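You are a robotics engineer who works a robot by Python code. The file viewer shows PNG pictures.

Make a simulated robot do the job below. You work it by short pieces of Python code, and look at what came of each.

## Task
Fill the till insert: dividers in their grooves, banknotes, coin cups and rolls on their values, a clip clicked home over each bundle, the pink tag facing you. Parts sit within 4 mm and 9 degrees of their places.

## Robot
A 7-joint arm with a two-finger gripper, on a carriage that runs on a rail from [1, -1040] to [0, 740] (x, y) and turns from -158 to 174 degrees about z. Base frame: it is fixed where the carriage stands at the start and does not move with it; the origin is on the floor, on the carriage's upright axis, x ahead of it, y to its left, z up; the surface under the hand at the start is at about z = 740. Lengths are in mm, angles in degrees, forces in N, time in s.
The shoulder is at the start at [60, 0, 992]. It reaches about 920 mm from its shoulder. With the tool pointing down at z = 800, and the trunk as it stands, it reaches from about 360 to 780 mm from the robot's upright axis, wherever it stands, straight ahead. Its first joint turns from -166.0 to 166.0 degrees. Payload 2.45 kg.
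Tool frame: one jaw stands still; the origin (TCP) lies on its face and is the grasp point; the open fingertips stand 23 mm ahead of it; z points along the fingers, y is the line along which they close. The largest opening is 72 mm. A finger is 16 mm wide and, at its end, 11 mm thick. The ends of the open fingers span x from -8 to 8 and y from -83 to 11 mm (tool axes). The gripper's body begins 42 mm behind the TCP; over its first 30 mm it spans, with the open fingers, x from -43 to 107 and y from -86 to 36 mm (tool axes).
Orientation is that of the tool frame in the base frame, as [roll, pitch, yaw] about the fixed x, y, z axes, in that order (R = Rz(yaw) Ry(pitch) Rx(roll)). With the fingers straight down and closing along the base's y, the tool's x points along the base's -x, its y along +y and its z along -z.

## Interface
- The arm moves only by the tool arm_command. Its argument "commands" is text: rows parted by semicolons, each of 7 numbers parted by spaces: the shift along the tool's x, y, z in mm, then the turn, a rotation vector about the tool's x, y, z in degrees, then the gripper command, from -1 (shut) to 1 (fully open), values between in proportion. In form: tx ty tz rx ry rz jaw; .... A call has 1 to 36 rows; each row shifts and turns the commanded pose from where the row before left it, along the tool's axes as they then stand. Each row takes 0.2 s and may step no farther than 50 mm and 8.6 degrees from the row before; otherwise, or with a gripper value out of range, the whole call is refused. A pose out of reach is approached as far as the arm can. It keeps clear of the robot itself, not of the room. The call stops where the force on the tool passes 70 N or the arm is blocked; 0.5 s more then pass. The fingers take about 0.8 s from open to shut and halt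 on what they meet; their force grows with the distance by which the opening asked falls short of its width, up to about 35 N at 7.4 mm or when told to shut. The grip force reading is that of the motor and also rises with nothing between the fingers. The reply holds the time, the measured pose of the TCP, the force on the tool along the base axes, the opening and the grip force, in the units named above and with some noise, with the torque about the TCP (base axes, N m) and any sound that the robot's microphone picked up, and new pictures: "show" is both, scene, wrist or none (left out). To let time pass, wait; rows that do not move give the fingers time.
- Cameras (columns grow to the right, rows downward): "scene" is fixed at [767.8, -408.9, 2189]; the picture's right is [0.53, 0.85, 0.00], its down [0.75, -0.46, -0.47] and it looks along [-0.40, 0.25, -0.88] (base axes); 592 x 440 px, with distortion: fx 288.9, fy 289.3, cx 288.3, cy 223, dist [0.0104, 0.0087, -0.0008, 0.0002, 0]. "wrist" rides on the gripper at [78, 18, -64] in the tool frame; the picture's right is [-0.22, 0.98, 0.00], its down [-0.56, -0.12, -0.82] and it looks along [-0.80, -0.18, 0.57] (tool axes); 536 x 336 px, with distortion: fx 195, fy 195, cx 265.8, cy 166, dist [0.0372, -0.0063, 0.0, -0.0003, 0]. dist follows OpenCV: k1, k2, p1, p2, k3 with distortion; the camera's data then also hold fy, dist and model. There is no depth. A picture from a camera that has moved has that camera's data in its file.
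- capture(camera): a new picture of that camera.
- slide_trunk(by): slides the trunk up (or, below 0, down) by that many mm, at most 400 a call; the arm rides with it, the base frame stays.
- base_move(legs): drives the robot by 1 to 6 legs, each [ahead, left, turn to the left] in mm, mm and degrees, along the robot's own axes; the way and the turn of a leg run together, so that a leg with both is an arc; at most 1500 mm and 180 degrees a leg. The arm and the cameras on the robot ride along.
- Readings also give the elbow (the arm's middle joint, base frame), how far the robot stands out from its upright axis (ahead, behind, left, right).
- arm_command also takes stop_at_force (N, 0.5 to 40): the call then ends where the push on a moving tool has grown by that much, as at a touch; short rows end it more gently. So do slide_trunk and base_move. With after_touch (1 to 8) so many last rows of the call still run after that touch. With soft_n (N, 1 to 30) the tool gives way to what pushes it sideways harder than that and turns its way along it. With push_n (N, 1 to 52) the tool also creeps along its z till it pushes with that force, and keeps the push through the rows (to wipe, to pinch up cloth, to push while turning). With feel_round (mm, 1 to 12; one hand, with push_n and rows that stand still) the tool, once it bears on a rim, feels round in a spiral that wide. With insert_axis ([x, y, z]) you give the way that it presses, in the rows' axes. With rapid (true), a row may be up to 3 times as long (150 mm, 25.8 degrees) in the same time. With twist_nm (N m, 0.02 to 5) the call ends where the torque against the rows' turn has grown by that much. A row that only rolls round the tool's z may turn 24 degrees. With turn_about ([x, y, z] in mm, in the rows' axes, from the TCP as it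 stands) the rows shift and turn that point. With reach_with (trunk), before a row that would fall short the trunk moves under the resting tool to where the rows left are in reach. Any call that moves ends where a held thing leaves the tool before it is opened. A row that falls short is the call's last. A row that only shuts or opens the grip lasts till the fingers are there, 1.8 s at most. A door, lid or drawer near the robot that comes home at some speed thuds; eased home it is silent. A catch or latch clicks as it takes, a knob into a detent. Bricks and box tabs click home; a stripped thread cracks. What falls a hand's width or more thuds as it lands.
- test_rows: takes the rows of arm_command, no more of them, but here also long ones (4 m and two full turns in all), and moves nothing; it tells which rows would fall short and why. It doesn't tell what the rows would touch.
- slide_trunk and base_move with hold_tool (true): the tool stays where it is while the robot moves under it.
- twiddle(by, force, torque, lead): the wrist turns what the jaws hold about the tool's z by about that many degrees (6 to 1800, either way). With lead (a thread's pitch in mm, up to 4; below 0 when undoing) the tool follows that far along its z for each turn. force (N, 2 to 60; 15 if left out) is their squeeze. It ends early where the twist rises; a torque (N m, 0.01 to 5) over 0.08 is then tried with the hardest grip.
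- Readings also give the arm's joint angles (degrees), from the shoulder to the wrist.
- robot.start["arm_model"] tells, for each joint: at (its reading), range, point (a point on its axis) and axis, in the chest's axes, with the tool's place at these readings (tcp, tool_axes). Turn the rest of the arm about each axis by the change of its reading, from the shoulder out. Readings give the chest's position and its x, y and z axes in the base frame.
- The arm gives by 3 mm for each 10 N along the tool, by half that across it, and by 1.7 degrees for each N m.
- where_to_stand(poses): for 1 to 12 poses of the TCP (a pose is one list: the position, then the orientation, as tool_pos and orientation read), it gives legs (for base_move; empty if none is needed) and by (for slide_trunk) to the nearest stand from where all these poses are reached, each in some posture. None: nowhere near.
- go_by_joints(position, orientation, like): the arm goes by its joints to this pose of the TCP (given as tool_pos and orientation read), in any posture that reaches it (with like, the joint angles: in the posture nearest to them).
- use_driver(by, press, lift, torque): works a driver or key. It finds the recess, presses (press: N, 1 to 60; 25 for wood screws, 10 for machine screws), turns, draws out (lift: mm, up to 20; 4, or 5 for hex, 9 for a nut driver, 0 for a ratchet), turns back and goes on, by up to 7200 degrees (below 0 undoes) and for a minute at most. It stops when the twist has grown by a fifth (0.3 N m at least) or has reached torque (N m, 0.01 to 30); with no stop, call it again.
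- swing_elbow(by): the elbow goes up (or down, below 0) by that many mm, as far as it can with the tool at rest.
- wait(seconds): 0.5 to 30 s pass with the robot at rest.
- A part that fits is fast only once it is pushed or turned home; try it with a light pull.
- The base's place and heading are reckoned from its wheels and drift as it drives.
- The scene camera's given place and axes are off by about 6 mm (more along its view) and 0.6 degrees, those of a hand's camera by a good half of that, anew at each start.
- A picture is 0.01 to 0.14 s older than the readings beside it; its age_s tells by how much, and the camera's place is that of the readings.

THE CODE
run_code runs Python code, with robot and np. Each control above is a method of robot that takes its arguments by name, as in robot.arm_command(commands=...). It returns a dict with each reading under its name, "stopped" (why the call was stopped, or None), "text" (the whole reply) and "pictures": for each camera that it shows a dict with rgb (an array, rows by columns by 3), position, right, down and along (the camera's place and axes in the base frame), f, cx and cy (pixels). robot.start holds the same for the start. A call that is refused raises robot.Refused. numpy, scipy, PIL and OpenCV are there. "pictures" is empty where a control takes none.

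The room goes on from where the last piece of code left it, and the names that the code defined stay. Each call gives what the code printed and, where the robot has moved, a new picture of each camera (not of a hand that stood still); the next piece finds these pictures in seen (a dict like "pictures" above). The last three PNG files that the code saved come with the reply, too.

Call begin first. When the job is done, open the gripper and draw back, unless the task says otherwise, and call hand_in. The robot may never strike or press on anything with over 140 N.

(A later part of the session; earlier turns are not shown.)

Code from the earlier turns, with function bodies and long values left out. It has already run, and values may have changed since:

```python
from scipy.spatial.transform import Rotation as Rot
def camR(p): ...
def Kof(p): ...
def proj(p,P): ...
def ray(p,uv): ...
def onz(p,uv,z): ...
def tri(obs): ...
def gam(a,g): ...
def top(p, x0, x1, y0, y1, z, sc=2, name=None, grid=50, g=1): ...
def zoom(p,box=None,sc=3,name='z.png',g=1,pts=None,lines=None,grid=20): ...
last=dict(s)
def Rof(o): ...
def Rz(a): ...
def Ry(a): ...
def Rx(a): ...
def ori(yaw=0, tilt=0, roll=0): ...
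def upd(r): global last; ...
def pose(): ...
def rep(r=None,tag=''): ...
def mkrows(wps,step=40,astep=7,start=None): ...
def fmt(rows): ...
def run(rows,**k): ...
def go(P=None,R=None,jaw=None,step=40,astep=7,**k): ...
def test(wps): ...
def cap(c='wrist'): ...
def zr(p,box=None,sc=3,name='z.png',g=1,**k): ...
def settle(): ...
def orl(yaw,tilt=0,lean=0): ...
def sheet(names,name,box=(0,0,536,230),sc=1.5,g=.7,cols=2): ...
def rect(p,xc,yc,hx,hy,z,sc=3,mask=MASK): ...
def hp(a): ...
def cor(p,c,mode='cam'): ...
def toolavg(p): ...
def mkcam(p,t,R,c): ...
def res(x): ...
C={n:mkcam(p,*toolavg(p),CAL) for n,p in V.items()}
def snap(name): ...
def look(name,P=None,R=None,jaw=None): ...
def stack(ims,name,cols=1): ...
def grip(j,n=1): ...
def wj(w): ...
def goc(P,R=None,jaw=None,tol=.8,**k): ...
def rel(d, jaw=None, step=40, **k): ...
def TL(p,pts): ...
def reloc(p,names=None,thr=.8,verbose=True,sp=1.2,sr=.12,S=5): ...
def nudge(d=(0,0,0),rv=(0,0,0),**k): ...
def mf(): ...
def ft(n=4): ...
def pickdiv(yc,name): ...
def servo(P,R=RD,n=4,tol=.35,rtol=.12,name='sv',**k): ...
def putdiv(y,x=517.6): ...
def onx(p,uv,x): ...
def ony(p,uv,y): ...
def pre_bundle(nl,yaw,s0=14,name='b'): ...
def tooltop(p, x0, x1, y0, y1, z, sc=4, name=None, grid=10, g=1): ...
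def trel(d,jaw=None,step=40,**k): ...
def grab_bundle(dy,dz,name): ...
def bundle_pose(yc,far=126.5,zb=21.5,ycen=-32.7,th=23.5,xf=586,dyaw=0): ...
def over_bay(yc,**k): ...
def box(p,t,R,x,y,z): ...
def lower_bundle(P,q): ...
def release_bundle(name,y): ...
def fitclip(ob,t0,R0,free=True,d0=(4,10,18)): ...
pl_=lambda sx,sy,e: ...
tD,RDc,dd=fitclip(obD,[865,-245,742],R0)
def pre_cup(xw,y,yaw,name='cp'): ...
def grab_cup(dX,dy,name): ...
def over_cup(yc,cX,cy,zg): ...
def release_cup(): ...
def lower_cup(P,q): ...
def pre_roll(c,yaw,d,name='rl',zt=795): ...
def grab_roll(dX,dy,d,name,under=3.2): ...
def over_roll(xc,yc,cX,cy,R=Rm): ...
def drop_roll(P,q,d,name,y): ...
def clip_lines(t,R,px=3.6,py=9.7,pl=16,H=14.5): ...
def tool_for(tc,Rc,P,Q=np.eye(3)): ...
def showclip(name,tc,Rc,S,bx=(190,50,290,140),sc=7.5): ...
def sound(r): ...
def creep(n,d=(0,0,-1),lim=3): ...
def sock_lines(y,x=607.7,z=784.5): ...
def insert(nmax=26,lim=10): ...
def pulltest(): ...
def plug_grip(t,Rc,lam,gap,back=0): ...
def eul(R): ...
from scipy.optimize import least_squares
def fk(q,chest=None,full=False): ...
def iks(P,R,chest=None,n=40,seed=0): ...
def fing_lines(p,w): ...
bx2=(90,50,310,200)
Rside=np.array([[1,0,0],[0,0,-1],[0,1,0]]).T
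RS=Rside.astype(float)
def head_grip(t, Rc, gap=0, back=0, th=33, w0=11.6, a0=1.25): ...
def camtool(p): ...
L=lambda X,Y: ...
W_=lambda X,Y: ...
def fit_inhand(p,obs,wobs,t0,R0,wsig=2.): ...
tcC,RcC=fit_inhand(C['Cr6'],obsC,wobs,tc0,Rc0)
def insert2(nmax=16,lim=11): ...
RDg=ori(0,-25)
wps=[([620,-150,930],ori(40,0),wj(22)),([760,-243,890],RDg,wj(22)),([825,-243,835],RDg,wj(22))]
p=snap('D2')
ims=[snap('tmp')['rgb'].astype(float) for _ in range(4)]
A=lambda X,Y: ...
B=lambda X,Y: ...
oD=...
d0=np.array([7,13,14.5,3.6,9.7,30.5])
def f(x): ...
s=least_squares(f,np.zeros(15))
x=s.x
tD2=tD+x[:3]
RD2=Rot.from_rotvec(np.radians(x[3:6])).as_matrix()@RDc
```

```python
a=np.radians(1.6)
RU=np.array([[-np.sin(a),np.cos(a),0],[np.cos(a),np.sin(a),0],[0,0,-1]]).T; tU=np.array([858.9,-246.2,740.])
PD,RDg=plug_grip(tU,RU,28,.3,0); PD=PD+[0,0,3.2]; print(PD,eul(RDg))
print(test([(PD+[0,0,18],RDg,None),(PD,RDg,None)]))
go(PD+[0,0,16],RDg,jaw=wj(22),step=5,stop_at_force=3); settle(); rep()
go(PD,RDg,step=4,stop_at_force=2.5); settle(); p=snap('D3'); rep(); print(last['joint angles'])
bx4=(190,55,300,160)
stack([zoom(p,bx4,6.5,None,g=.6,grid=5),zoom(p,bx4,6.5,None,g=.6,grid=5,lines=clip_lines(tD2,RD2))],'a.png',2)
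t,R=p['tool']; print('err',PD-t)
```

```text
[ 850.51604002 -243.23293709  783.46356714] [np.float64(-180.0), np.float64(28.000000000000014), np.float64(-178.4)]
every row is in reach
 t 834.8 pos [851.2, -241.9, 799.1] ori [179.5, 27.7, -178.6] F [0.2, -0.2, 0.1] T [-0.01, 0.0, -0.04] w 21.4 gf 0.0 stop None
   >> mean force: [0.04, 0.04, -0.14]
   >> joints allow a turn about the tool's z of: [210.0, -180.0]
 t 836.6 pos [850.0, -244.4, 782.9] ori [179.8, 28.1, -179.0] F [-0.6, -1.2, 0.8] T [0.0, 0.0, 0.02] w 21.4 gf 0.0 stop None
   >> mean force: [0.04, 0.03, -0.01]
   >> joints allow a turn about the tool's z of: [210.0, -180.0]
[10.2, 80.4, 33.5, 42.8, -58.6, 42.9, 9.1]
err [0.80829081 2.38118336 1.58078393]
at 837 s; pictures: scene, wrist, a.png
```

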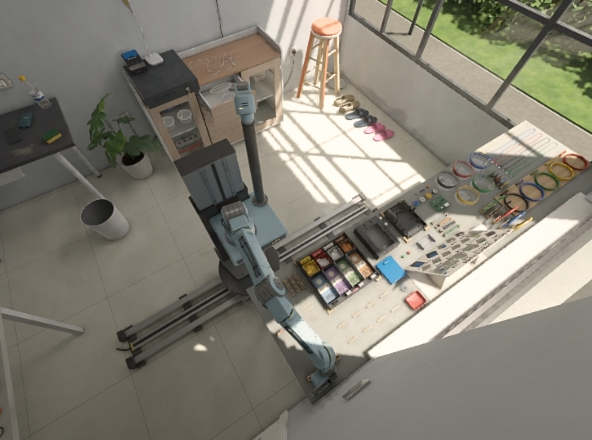

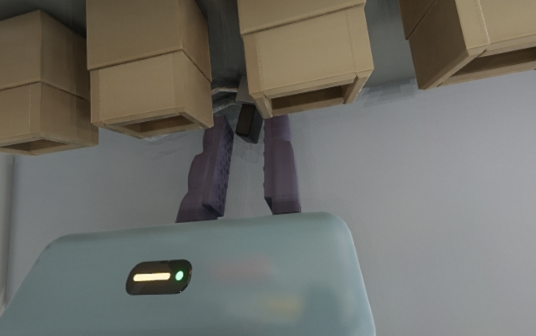

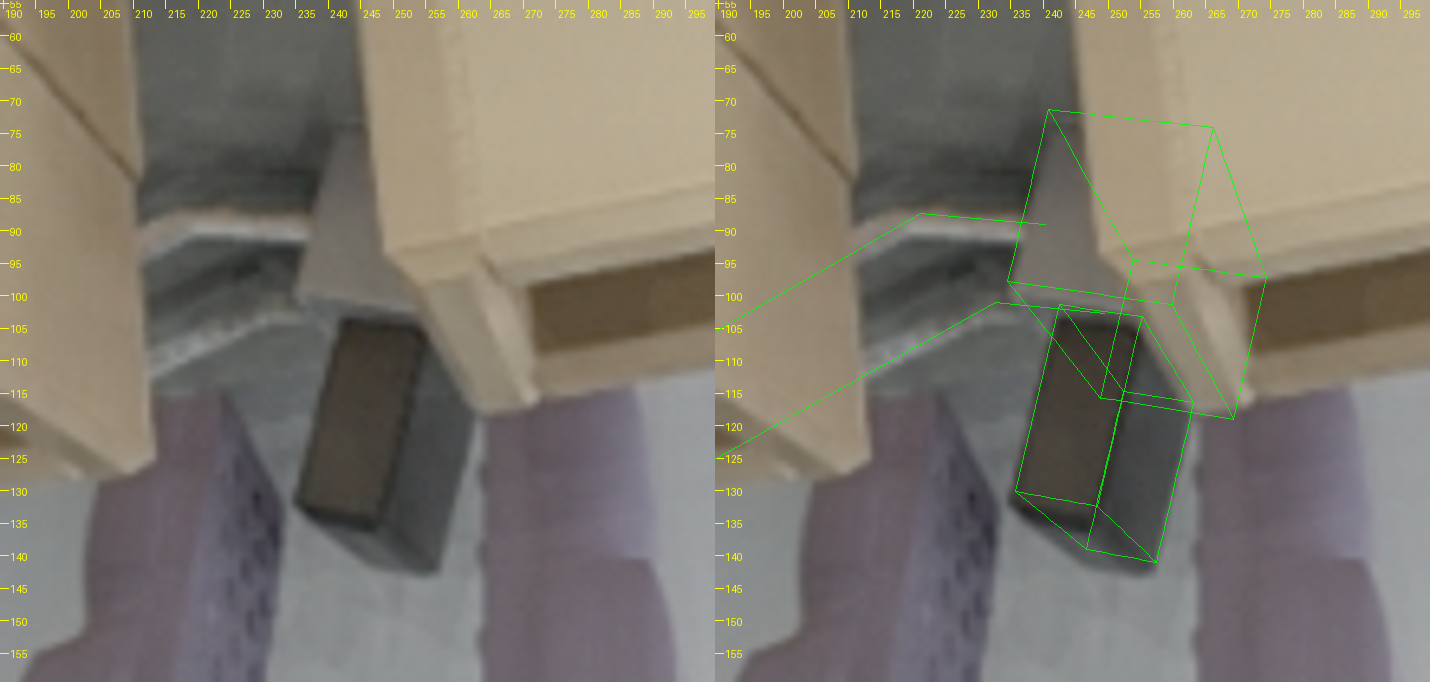

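```python
nudge((.5,2.0,2.0)); settle(); rep()
for w in (18,14.5,11.2): grip(wj(w),3)
settle(); p=snap('D4'); rep()
stack([zoom(p,bx4,6.5,None,g=.6,grid=5),zoom(p,bx4,6.5,None,g=.6,grid=5,lines=clip_lines(tU,RU))],'a.png',2)
t,R=p['tool']; print('err',PD-t)
```

```text
t 837.6 pos [850.2, -244.7, 784.7] ori [179.8, 28.4, -179.1] F [0.2, -1.1, 0.3] T [0.01, 0.01, 0.0] w 21.4 gf 0.0 stop None
   >> mean force: [0.08, -0.22, -0.23]
   >> joints allow a turn about the tool's z of: [210.0, -180.0]
 t 840.5 pos [850.5, -243.5, 784.1] ori [-179.7, 27.9, -178.8] F [0.4, 0.4, -0.6] T [-0.02, 0.01, 0.05] w 10.8 gf 0.1 stop None
   >> mean force: [0.15, 0.14, -0.01]
   >> joints allow a turn about the tool's z of: [210.0, -180.0]
err [ 1.09639483  0.20013582 -0.0412244 ]
at 841 s; pictures: scene, wrist, a.png
```

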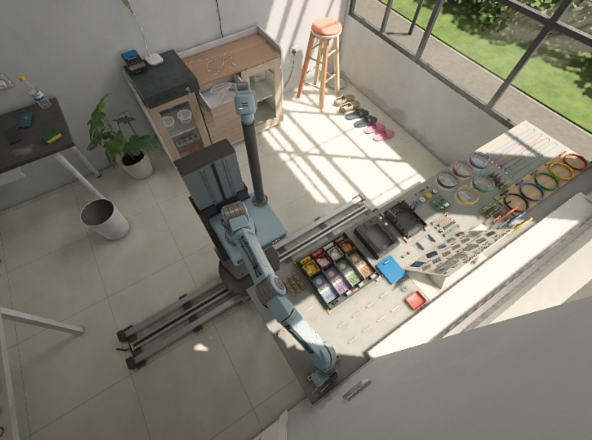

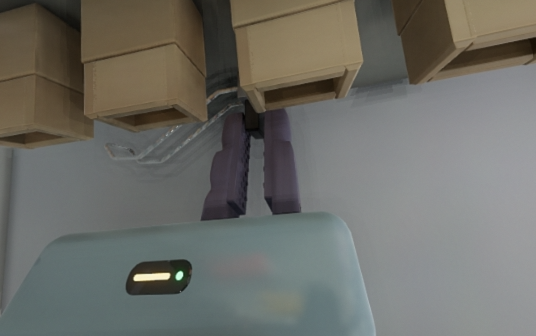

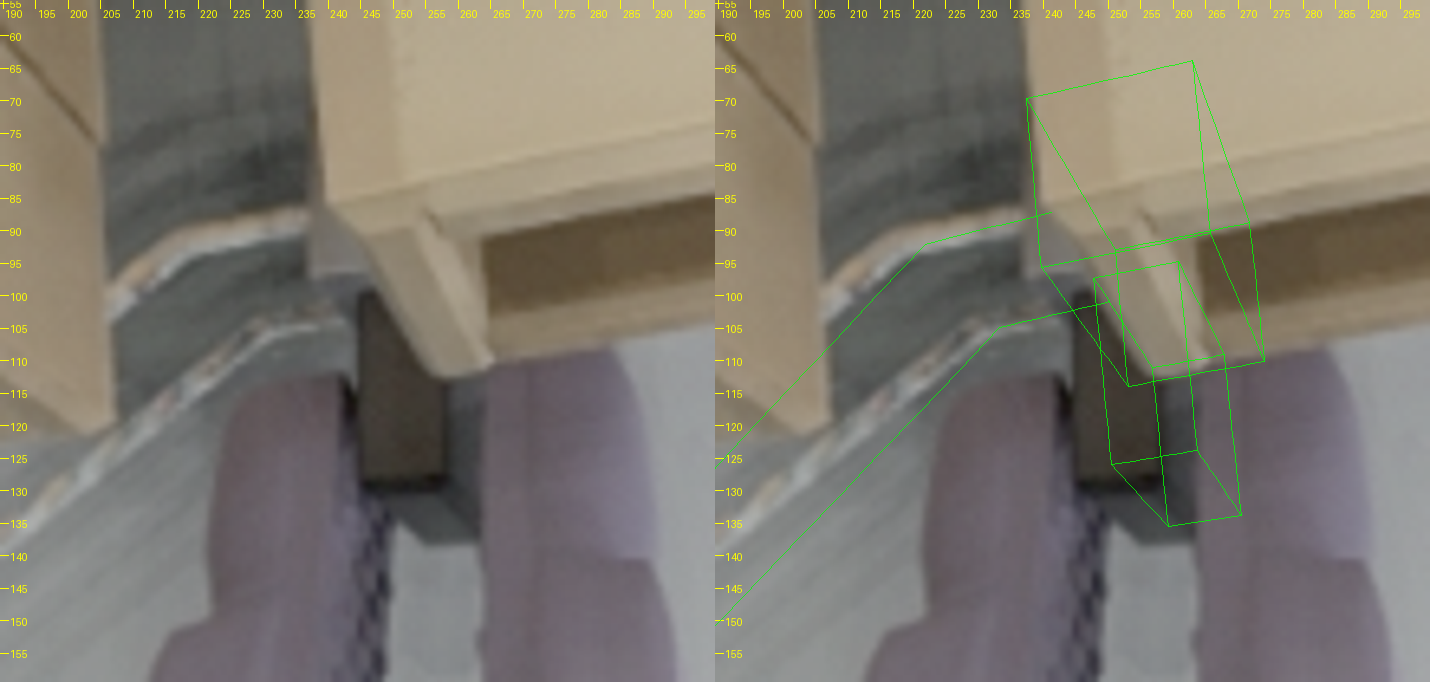

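```python
nudge((.5,0,-1.8),stop_at_force=3)
for w in (7.5,4): grip(wj(w),2)
grip(-1,2); settle(); rep()
rel((0,0,12),step=4,stop_at_force=4); rep()
rel((-8,0,75),step=10,stop_at_force=4); settle(); p=snap('D5'); rep()
t,R=p['tool']
tcD=np.array([11.6,-3.4,40.0]); RcD=np.array([[0,-.8829,.4695],[1,0,0],[0,.4695,.8829]])
stack([zoom(p,(220,55,300,150),8,None,g=.7,grid=5),zoom(p,(220,55,300,150),8,None,g=.7,grid=5,lines=clip_lines(t+R@tcD,R@RcD))],'a.png',2)
```

```text
t 849.4 pos [850.7, -244.0, 782.4] ori [-179.7, 27.9, -178.9] F [0.8, -0.3, 0.7] T [0.0, -0.02, -0.01] w 8.1 gf 13.6 stop None
   >> mean force: [0.16, 0.14, 0.2]
   >> joints allow a turn about the tool's z of: [210.0, -180.0]
 t 850.4 pos [851.5, -242.3, 793.7] ori [-179.7, 27.9, -178.8] F [-0.3, -0.7, -0.6] T [0.01, 0.03, -0.01] w 8.1 gf 13.2 stop None
   >> joints allow a turn about the tool's z of: [210.0, -180.0]
 t 854.5 pos [841.5, -241.9, 870.6] ori [-179.7, 28.0, -178.9] F [-0.6, -0.1, -0.1] T [-0.01, -0.03, 0.05] w 8.1 gf 13.6 stop None
   >> mean force: [0.14, -0.12, -0.24]
   >> joints allow a turn about the tool's z of: [210.0, -180.0]
at 855 s; pictures: scene, wrist, a.png
```

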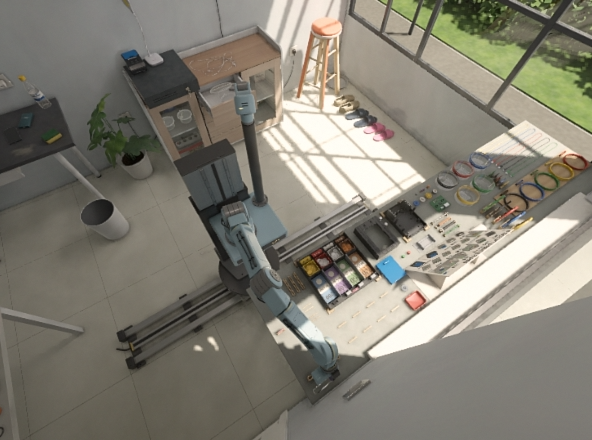

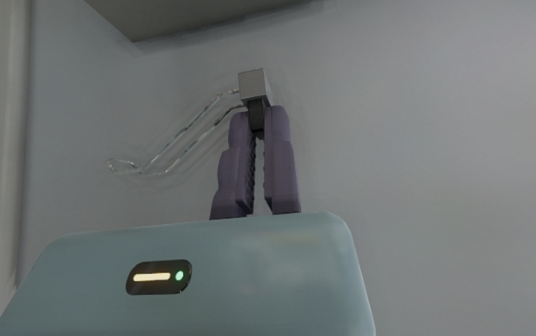

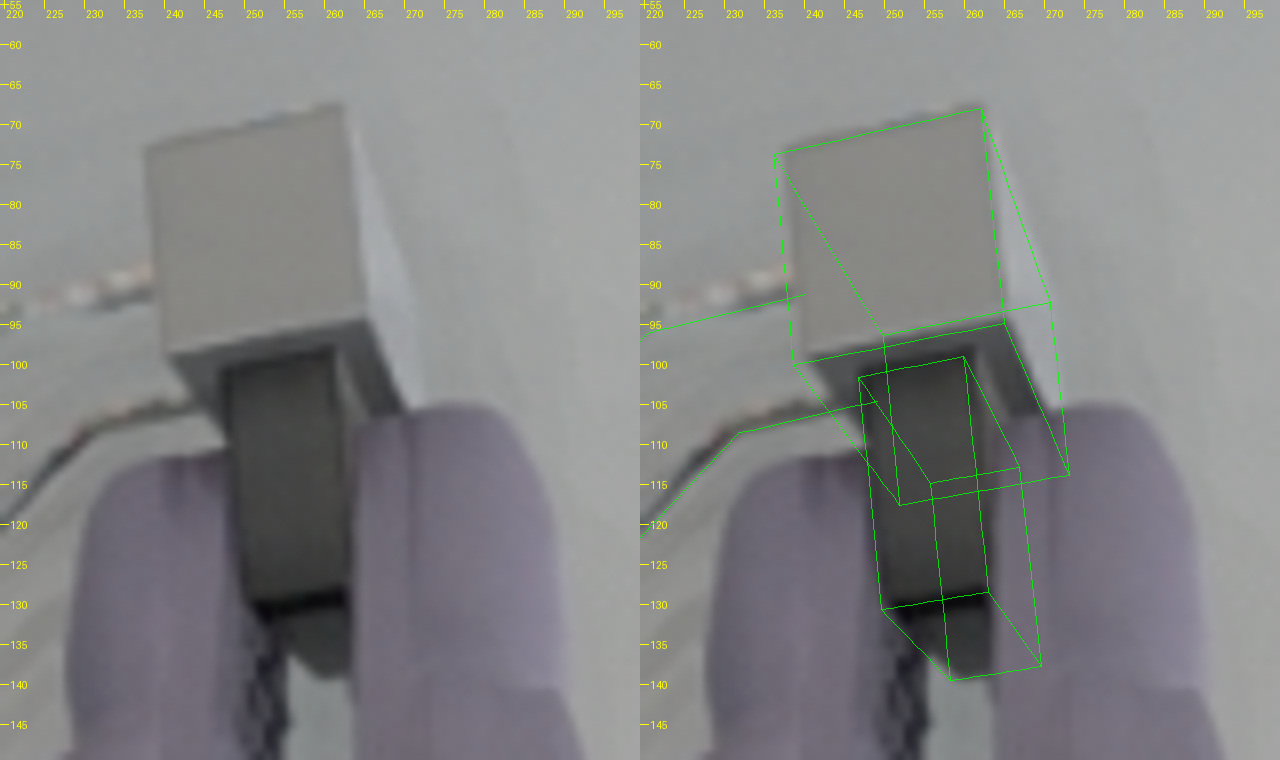

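```python
grip(-1,2); rep()
tcD=np.array([11.0,-3.0,40.5])
Rt=Rside@RcD.T; Rt=Rot.from_matrix(Rt).as_matrix(); Pt=np.array([508,-275,753])-Rt@tcD; print(Pt,eul(Rt))
wps=[([740,-250,905],ori(-20,-15),None),([590,-280,905],ori(-70,25),None),(Pt+[0,0,100],Rt,None)]
print(test(wps+[(Pt,Rt,None)]))
run(mkrows(wps,22,5)); settle(); rep(); print(last['joint angles'])
go(Pt+[0,0,40],Rt,step=15); settle(); p=snap('D6'); rep()
t,R=p['tool']
stack([zoom(p,(220,55,300,150),8,None,g=.7,grid=5,lines=clip_lines(t+R@tcD,R@RcD)),zoom(p,bx2,3.5,None,g=.7,grid=10,lines=clip_lines(t+R@tcD,R@RcD))],'a.png',2)
```

```text
t 855.0 pos [841.5, -241.9, 870.6] ori [-179.7, 28.0, -178.9] F [-0.5, -0.4, -0.4] T [0.03, -0.01, -0.02] w 8.1 gf 13.7 stop None
   >> mean force: [0.26, -0.38, -0.11]
   >> joints allow a turn about the tool's z of: [210.0, -180.0]
[ 511.         -315.92312328  762.30311672] [np.float64(-179.99999999999997), np.float64(-61.99728111907388), np.float64(90.00000000000003)]
every row is in reach
 t 861.3 pos [511.8, -317.6, 861.2] ori [179.7, -62.2, 90.4] F [0.0, -0.3, 0.0] T [-0.02, 0.01, -0.01] w 8.1 gf 13.7 stop None
   >> mean force: [-0.06, 0.28, 0.03]
   >> joints allow a turn about the tool's z of: [240.0, -260.0]
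[59.6, 67.0, 49.5, 104.2, -2.0, 59.8, 40.0]
 t 863.1 pos [510.1, -315.4, 801.8] ori [-179.7, -61.8, 90.0] F [-0.5, 0.4, -0.6] T [0.02, -0.01, 0.01] w 8.1 gf 13.7 stop None
   >> mean force: [-0.25, -0.33, -0.29]
   >> joints allow a turn about the tool's z of: [240.0, -260.0]
at 863 s; pictures: scene, wrist, a.png
```

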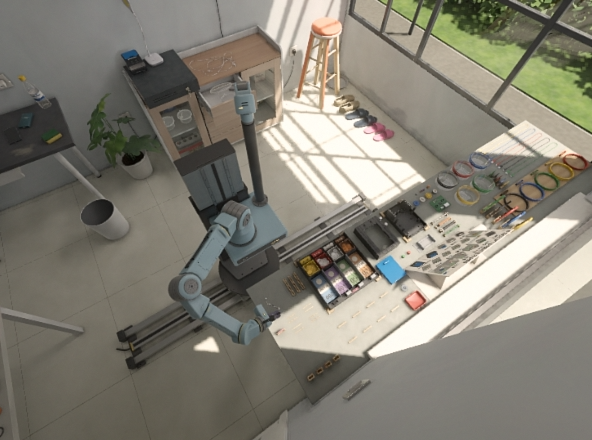

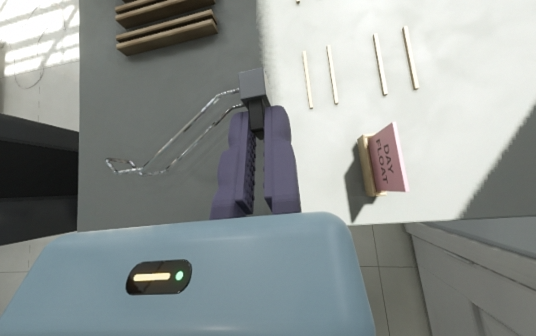

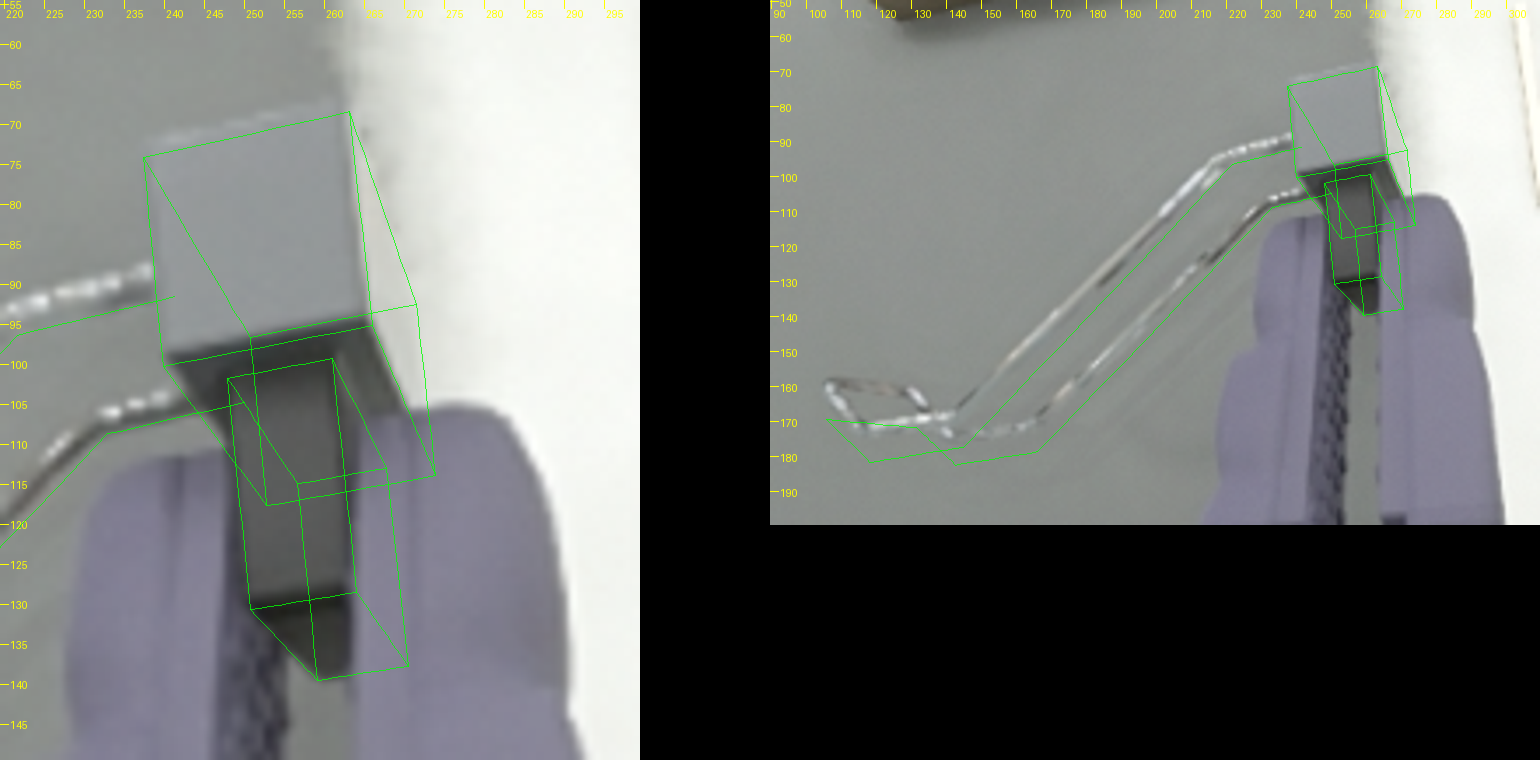

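```python
go(Pt+[0,0,8],Rt,step=6,stop_at_force=3); settle(); rep()
F=creep(14,(0,0,-1),lim=1.3)
p=snap('D7'); t,R=p['tool']; print(t+R@tcD)
```

```text
t 865.3 pos [512.5, -317.1, 770.2] ori [179.8, -62.2, 90.0] F [-0.9, 0.9, 0.2] T [0.06, 0.0, -0.02] w 8.1 gf 13.7 stop None
   >> mean force: [0.11, -0.05, 0.29]
   >> joints allow a turn about the tool's z of: [240.0, -250.0]
[513.9, -317.3, 768.7] [ 0.   0.1 -0.4] [-0.01, 0.02, 0.02] []
[513.8, -317.3, 768.8] [-0.   0.2 -0.2] [-0.01, -0.01, -0.02] []
[512.5, -316.7, 768.1] [ 0.1 -0.4 -0.5] [-0.02, 0.03, -0.01] []
[513.0, -317.5, 767.0] [-0.2  0.1  0. ] [-0.02, 0.01, 0.01] []
[513.0, -316.9, 765.1] [0.1 0.1 0.2] [0.01, 0.0, 0.0] []
[513.8, -317.2, 765.0] [-0.2 -0.2 -0.4] [-0.01, 0.01, 0.0] []
[512.1, -317.6, 764.1] [0.2 0.2 0.5] [0.0, 0.0, -0.01] []
[511.5, -316.5, 762.9] [0.4 0.4 1.7] [0.08, 0.0, -0.05] []
[ 508.39318574 -275.94718518  753.03522523]
at 873 s; pictures: scene, wrist
```

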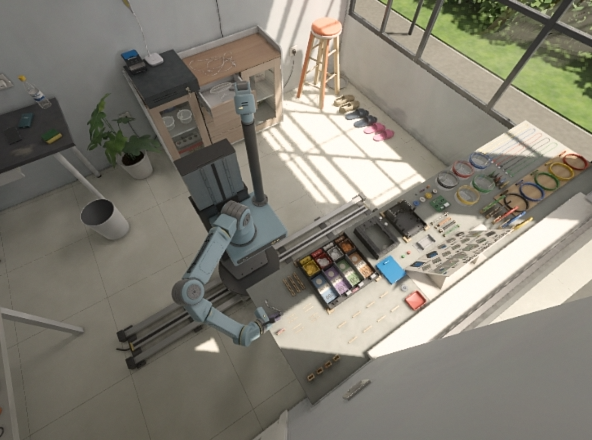

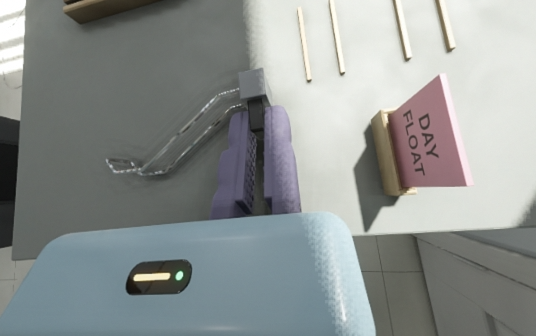

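```python
for w in (6,10,14.5): grip(wj(w),2)
settle(); rep()
trel((0,2.6,0),stop_at_force=3); settle()
p=snap('D8'); t,R=p['tool']
trel((0,0,-22),step=5,stop_at_force=2.5); rep()
settle(); p2=snap('D9')
tS=np.array([508.4,-275.6,753.])
stack([zoom(p,bx2,3.5,None,g=.9,grid=10,lines=clip_lines(tS,RS)),zoom(p2,(90,20,310,170),3.5,None,g=.9,grid=10,lines=clip_lines(tS,RS))],'a.png',2)
```

```text
t 875.0 pos [511.7, -316.3, 762.9] ori [179.8, -62.3, 90.0] F [-0.2, 0.0, -1.0] T [0.0, -0.01, 0.04] w 14.3 gf 0.1 stop None
   >> mean force: [-0.09, -0.13, -0.17]
   >> joints allow a turn about the tool's z of: [240.0, -250.0]
 t 877.6 pos [515.2, -337.0, 771.7] ori [179.8, -62.3, 90.0] F [0.1, 0.7, 0.2] T [-0.02, 0.01, -0.01] w 14.3 gf 0.0 stop None
   >> joints allow a turn about the tool's z of: [240.0, -250.0]
at 878 s; pictures: scene, wrist, a.png
```

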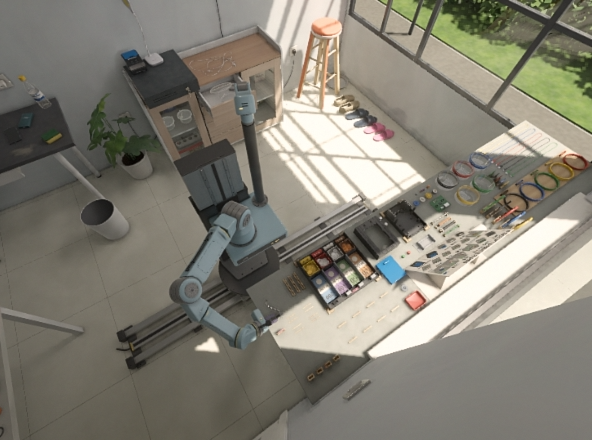

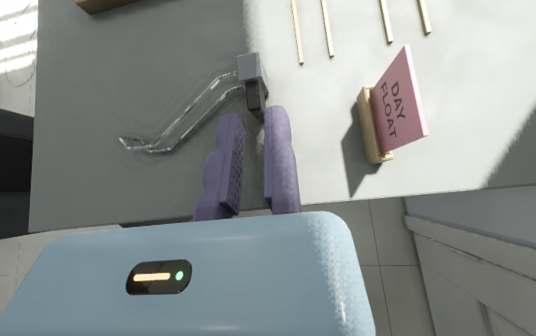

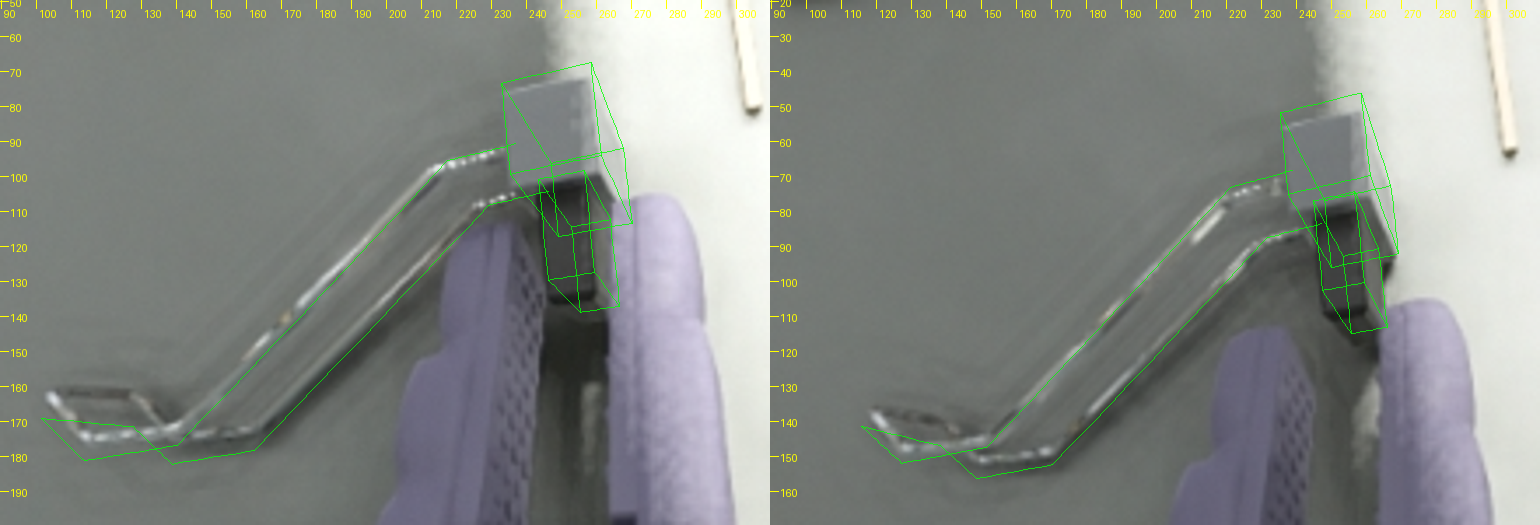

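```python
rel((0,0,130),step=25)
def tipped(t,R,deg):
    piv=t+R@np.array([0,13,-14.5]); Q=R@Rx(deg)@R.T
    return piv+Q@(t-piv),Q@R
tS2,RS2=tipped(np.array([508.4,-276.,753.]),RS,4); print(tS2,RS2)
Pr,Rr=head_grip(tS2,RS2,2.6,th=30); print(Pr,eul(Rr))
j=wj(21)
wps=[([520,-260,930],ori(-20,10),j),([510,-240,900],ori(50,20),j),(Pr+[0,30,110],Rr,j)]
print(test(wps+[(Pr,Rr,None)]))
run(mkrows(wps,25,7)); rep(); print(last['joint angles'])
go(Pr-22*Rr[:,2]+[0,0,4],Rr,step=10,stop_at_force=4); settle(); p=snap('Dr1'); rep(); print(last['joint angles'])
bx3=(200,40,340,150)
stack([zoom(p,bx3,5.5,None,g=.8,grid=5),zoom(p,bx3,5.5,None,g=.8,grid=5,lines=clip_lines(tS2,RS2))],'a.png',2)
```

```text
[ 508.4        -276.94215543  753.97980152] [[ 1.          0.          0.        ]
 [ 0.          0.06975647  0.99756405]
 [ 0.         -0.99756405  0.06975647]]
[ 499.5        -264.49039175  762.79075036] [np.float64(180.0), np.float64(-56.0), np.float64(-90.0)]
every row is in reach
 t 886.6 pos [499.3, -234.0, 871.9] ori [-179.3, -56.1, -90.7] F [-0.4, 0.4, -0.2] T [0.04, 0.01, 0.01] w 21.2 gf 0.1 stop None
   >> joints allow a turn about the tool's z of: [250.0, -130.0]
[-2.3, 50.8, 24.9, 112.9, -99.2, 96.2, -41.2]
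 t 891.1 pos [500.8, -247.4, 779.7] ori [179.9, -56.2, -89.8] F [1.0, -0.2, 0.7] T [0.06, 0.0, 0.03] w 21.2 gf 0.1 stop None
   >> mean force: [-0.05, 0.24, 0.22]
   >> joints allow a turn about the tool's z of: [240.0, -140.0]
[-2.6, 62.7, 22.0, 109.7, -104.1, 92.2, -32.6]
at 891 s; pictures: scene, wrist, a.png
```

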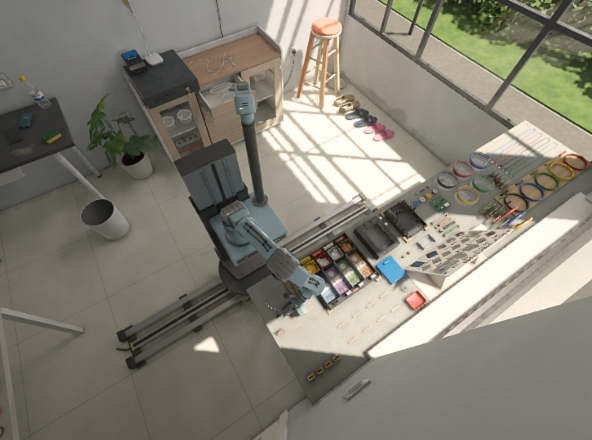

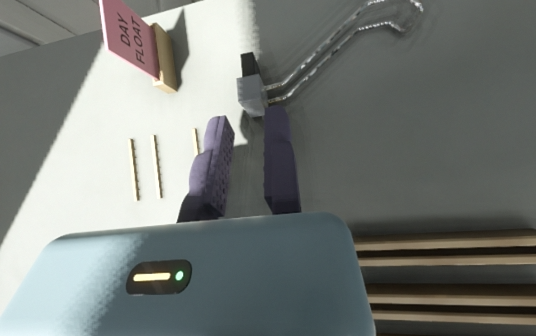

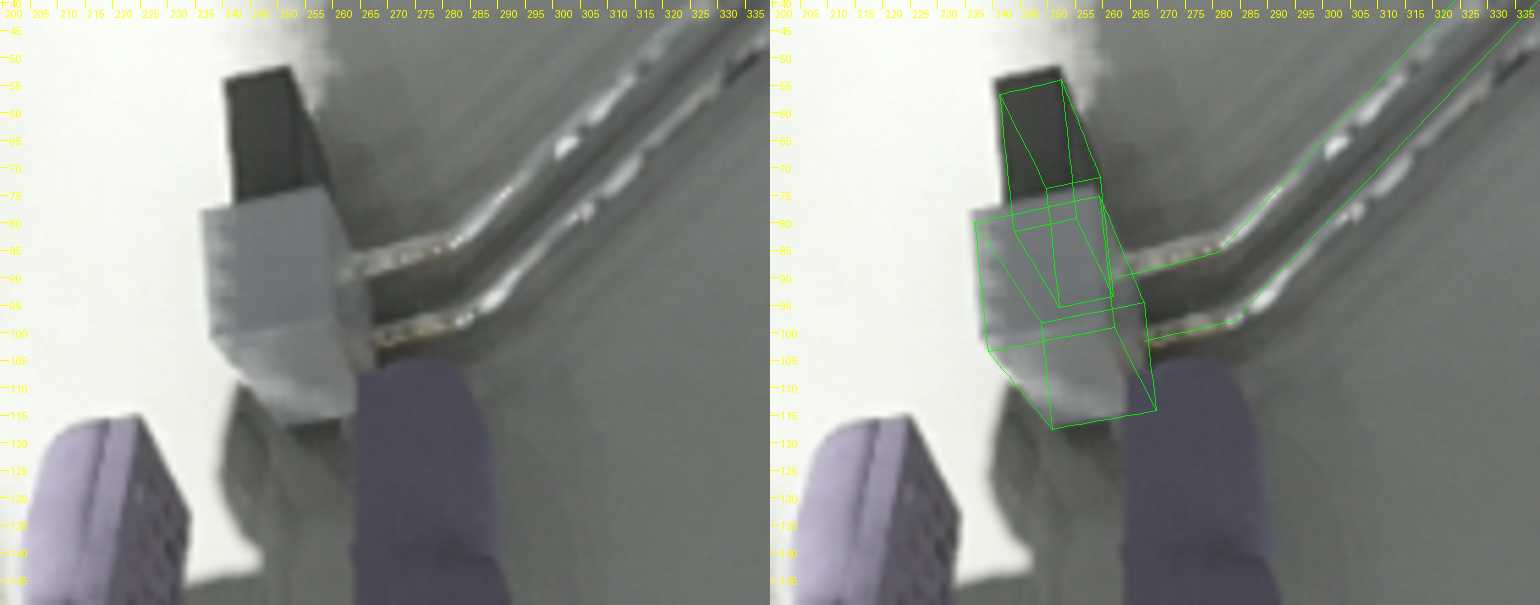

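```python
tS2,RS2=tipped(np.array([508.6,-276.5,753.]),RS,5.5)
Pr,Rr=head_grip(tS2,RS2,2.6,th=29.5,w0=11.3); print(Pr,eul(Rr))
go(Pr-20*Rr[:,2],Rr,step=5,stop_at_force=3); settle()
go(Pr-10*Rr[:,2],Rr,step=4,stop_at_force=2.5); settle(); p=snap('Dr2'); rep()
t,R=p['tool']; print('err tool axes',R.T@(Pr-t))
bx3=(200,50,340,160)
stack([zoom(p,bx3,5.5,None,g=.7,grid=5),zoom(p,bx3,5.5,None,g=.7,grid=5,lines=clip_lines(tS2,RS2))],'a.png',2)
```

```text
[ 499.7        -265.23161189  763.121469  ] [np.float64(180.0), np.float64(-55.0), np.float64(-90.0)]
 t 894.0 pos [499.7, -256.2, 768.2] ori [-180.0, -54.8, -89.9] F [-0.6, -0.1, -0.1] T [-0.04, 0.01, -0.02] w 21.2 gf 0.0 stop None
   >> mean force: [-0.43, -0.06, -0.02]
   >> joints allow a turn about the tool's z of: [240.0, -140.0]
err tool axes [ 1.2216455  -0.3360361  10.32329202]
at 894 s; pictures: scene, wrist, a.png
```

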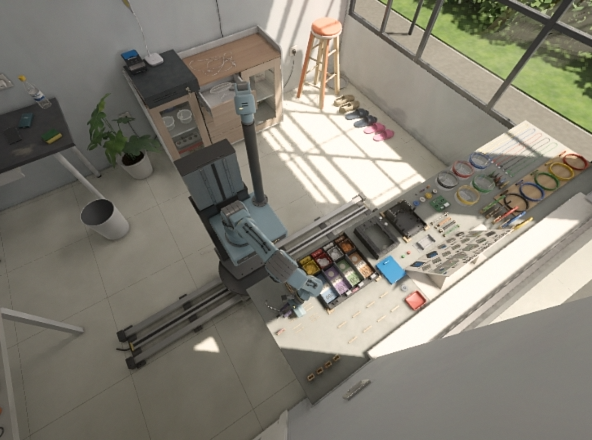

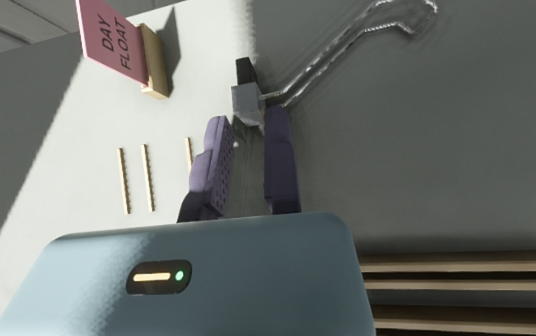

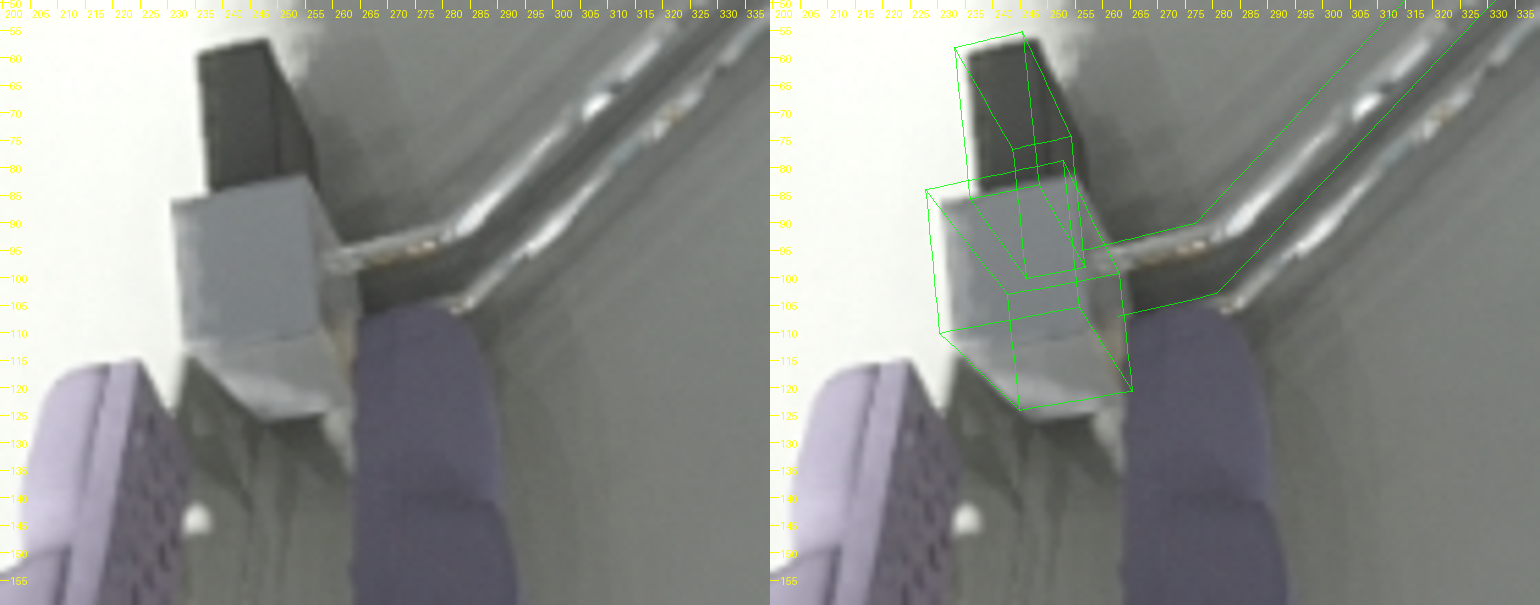

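```python
trel((-.5,.6,4.5),step=2.5,stop_at_force=2); rep()
trel((0,0,5),step=2.5,stop_at_force=2); settle(); p=snap('Dr3'); rep()
t,R=p['tool']; print('err tool axes',R.T@(Pr-t))
stack([zoom(p,bx3,5.5,None,g=.7,grid=5),zoom(p,bx3,5.5,None,g=.7,grid=5,lines=clip_lines(tS2,RS2))],'a.png',2)
```

```text
t 894.8 pos [498.5, -259.1, 767.0] ori [-180.0, -54.8, -89.9] F [0.3, 0.4, -0.2] T [-0.05, 0.01, 0.04] w 21.2 gf 0.1 stop None
   >> joints allow a turn about the tool's z of: [240.0, -140.0]
 t 896.2 pos [498.8, -262.9, 764.2] ori [-180.0, -54.8, -89.9] F [0.3, 0.0, -0.7] T [0.0, 0.0, -0.02] w 21.2 gf 0.0 stop None
   >> mean force: [-0.38, 0.09, -0.2]
   >> joints allow a turn about the tool's z of: [240.0, -140.0]
err tool axes [ 1.14582813 -1.16258823  1.91843938]
at 896 s; pictures: scene, wrist, a.png
```

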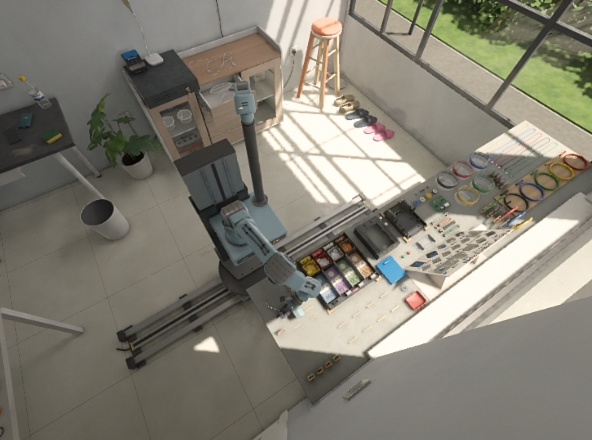

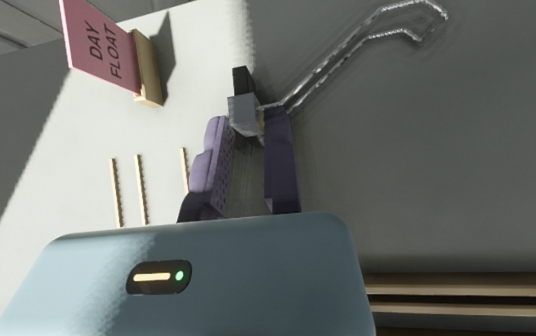

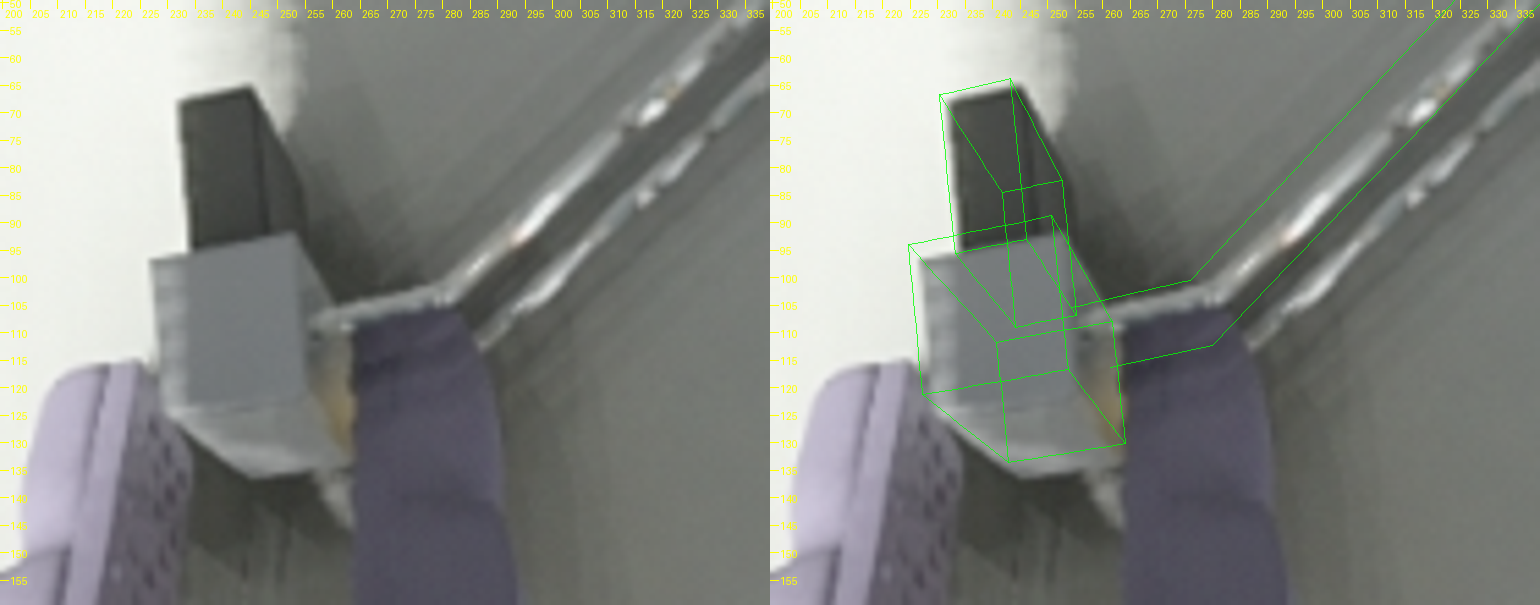

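```python
nudge(Rr@np.array([0,-2.4,0])); settle(); rep()
for w in (17,13.5,10): grip(wj(w),2)
grip(-1,2); settle(); rep()
rel((0,0,12),step=4,stop_at_force=4); rep()
rel((0,0,100),step=20); settle(); p=snap('Dr6'); rep()
ims=[snap('tmp')['rgb'].astype(float) for _ in range(5)]
p['rgb']=np.mean(ims,0).astype(np.uint8)
t,R=p['tool']
stack([zoom(p,(220,55,300,145),9,None,g=.6,grid=5),zoom(p,(270,0,470,130),4,None,g=.8,grid=10)],'a.png',2)
stack([zoom(p,(220,55,300,145),9,None,g=.6,grid=5,lines=clip_lines(t+R@tcC,R@RcC)),zoom(p,(270,0,470,130),4,None,g=.8,grid=10,lines=clip_lines(t+R@tcC,R@RcC))],'b.png',2)
```

```text
t 897.2 pos [501.3, -264.1, 763.7] ori [179.9, -54.8, -89.9] F [0.6, -1.2, -0.2] T [0.01, 0.0, -0.04] w 21.2 gf 0.0 stop None
   >> mean force: [-0.19, -0.27, -0.56]
   >> joints allow a turn about the tool's z of: [240.0, -140.0]
 t 900.7 pos [501.3, -264.1, 763.5] ori [179.5, -55.1, -89.5] F [0.7, 0.1, 1.2] T [0.01, -0.01, -0.02] w 12.7 gf 34.9 stop None
   >> mean force: [0.19, 0.47, -0.15]
   >> joints allow a turn about the tool's z of: [240.0, -140.0]
 t 901.7 pos [501.4, -264.0, 775.4] ori [179.5, -55.1, -89.5] F [0.1, 0.1, -0.2] T [0.02, -0.02, -0.01] w 12.7 gf 35.0 stop None
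   >> joints allow a turn about the tool's z of: [240.0, -140.0]
 t 903.6 pos [500.5, -263.5, 874.8] ori [179.6, -55.1, -90.0] F [-0.1, 0.3, -0.5] T [0.0, 0.02, 0.06] w 12.7 gf 35.0 stop None
   >> mean force: [0.19, 0.01, 0.02]
   >> joints allow a turn about the tool's z of: [220.0, -130.0]
at 904 s; pictures: scene, wrist, a.png, b.png
```

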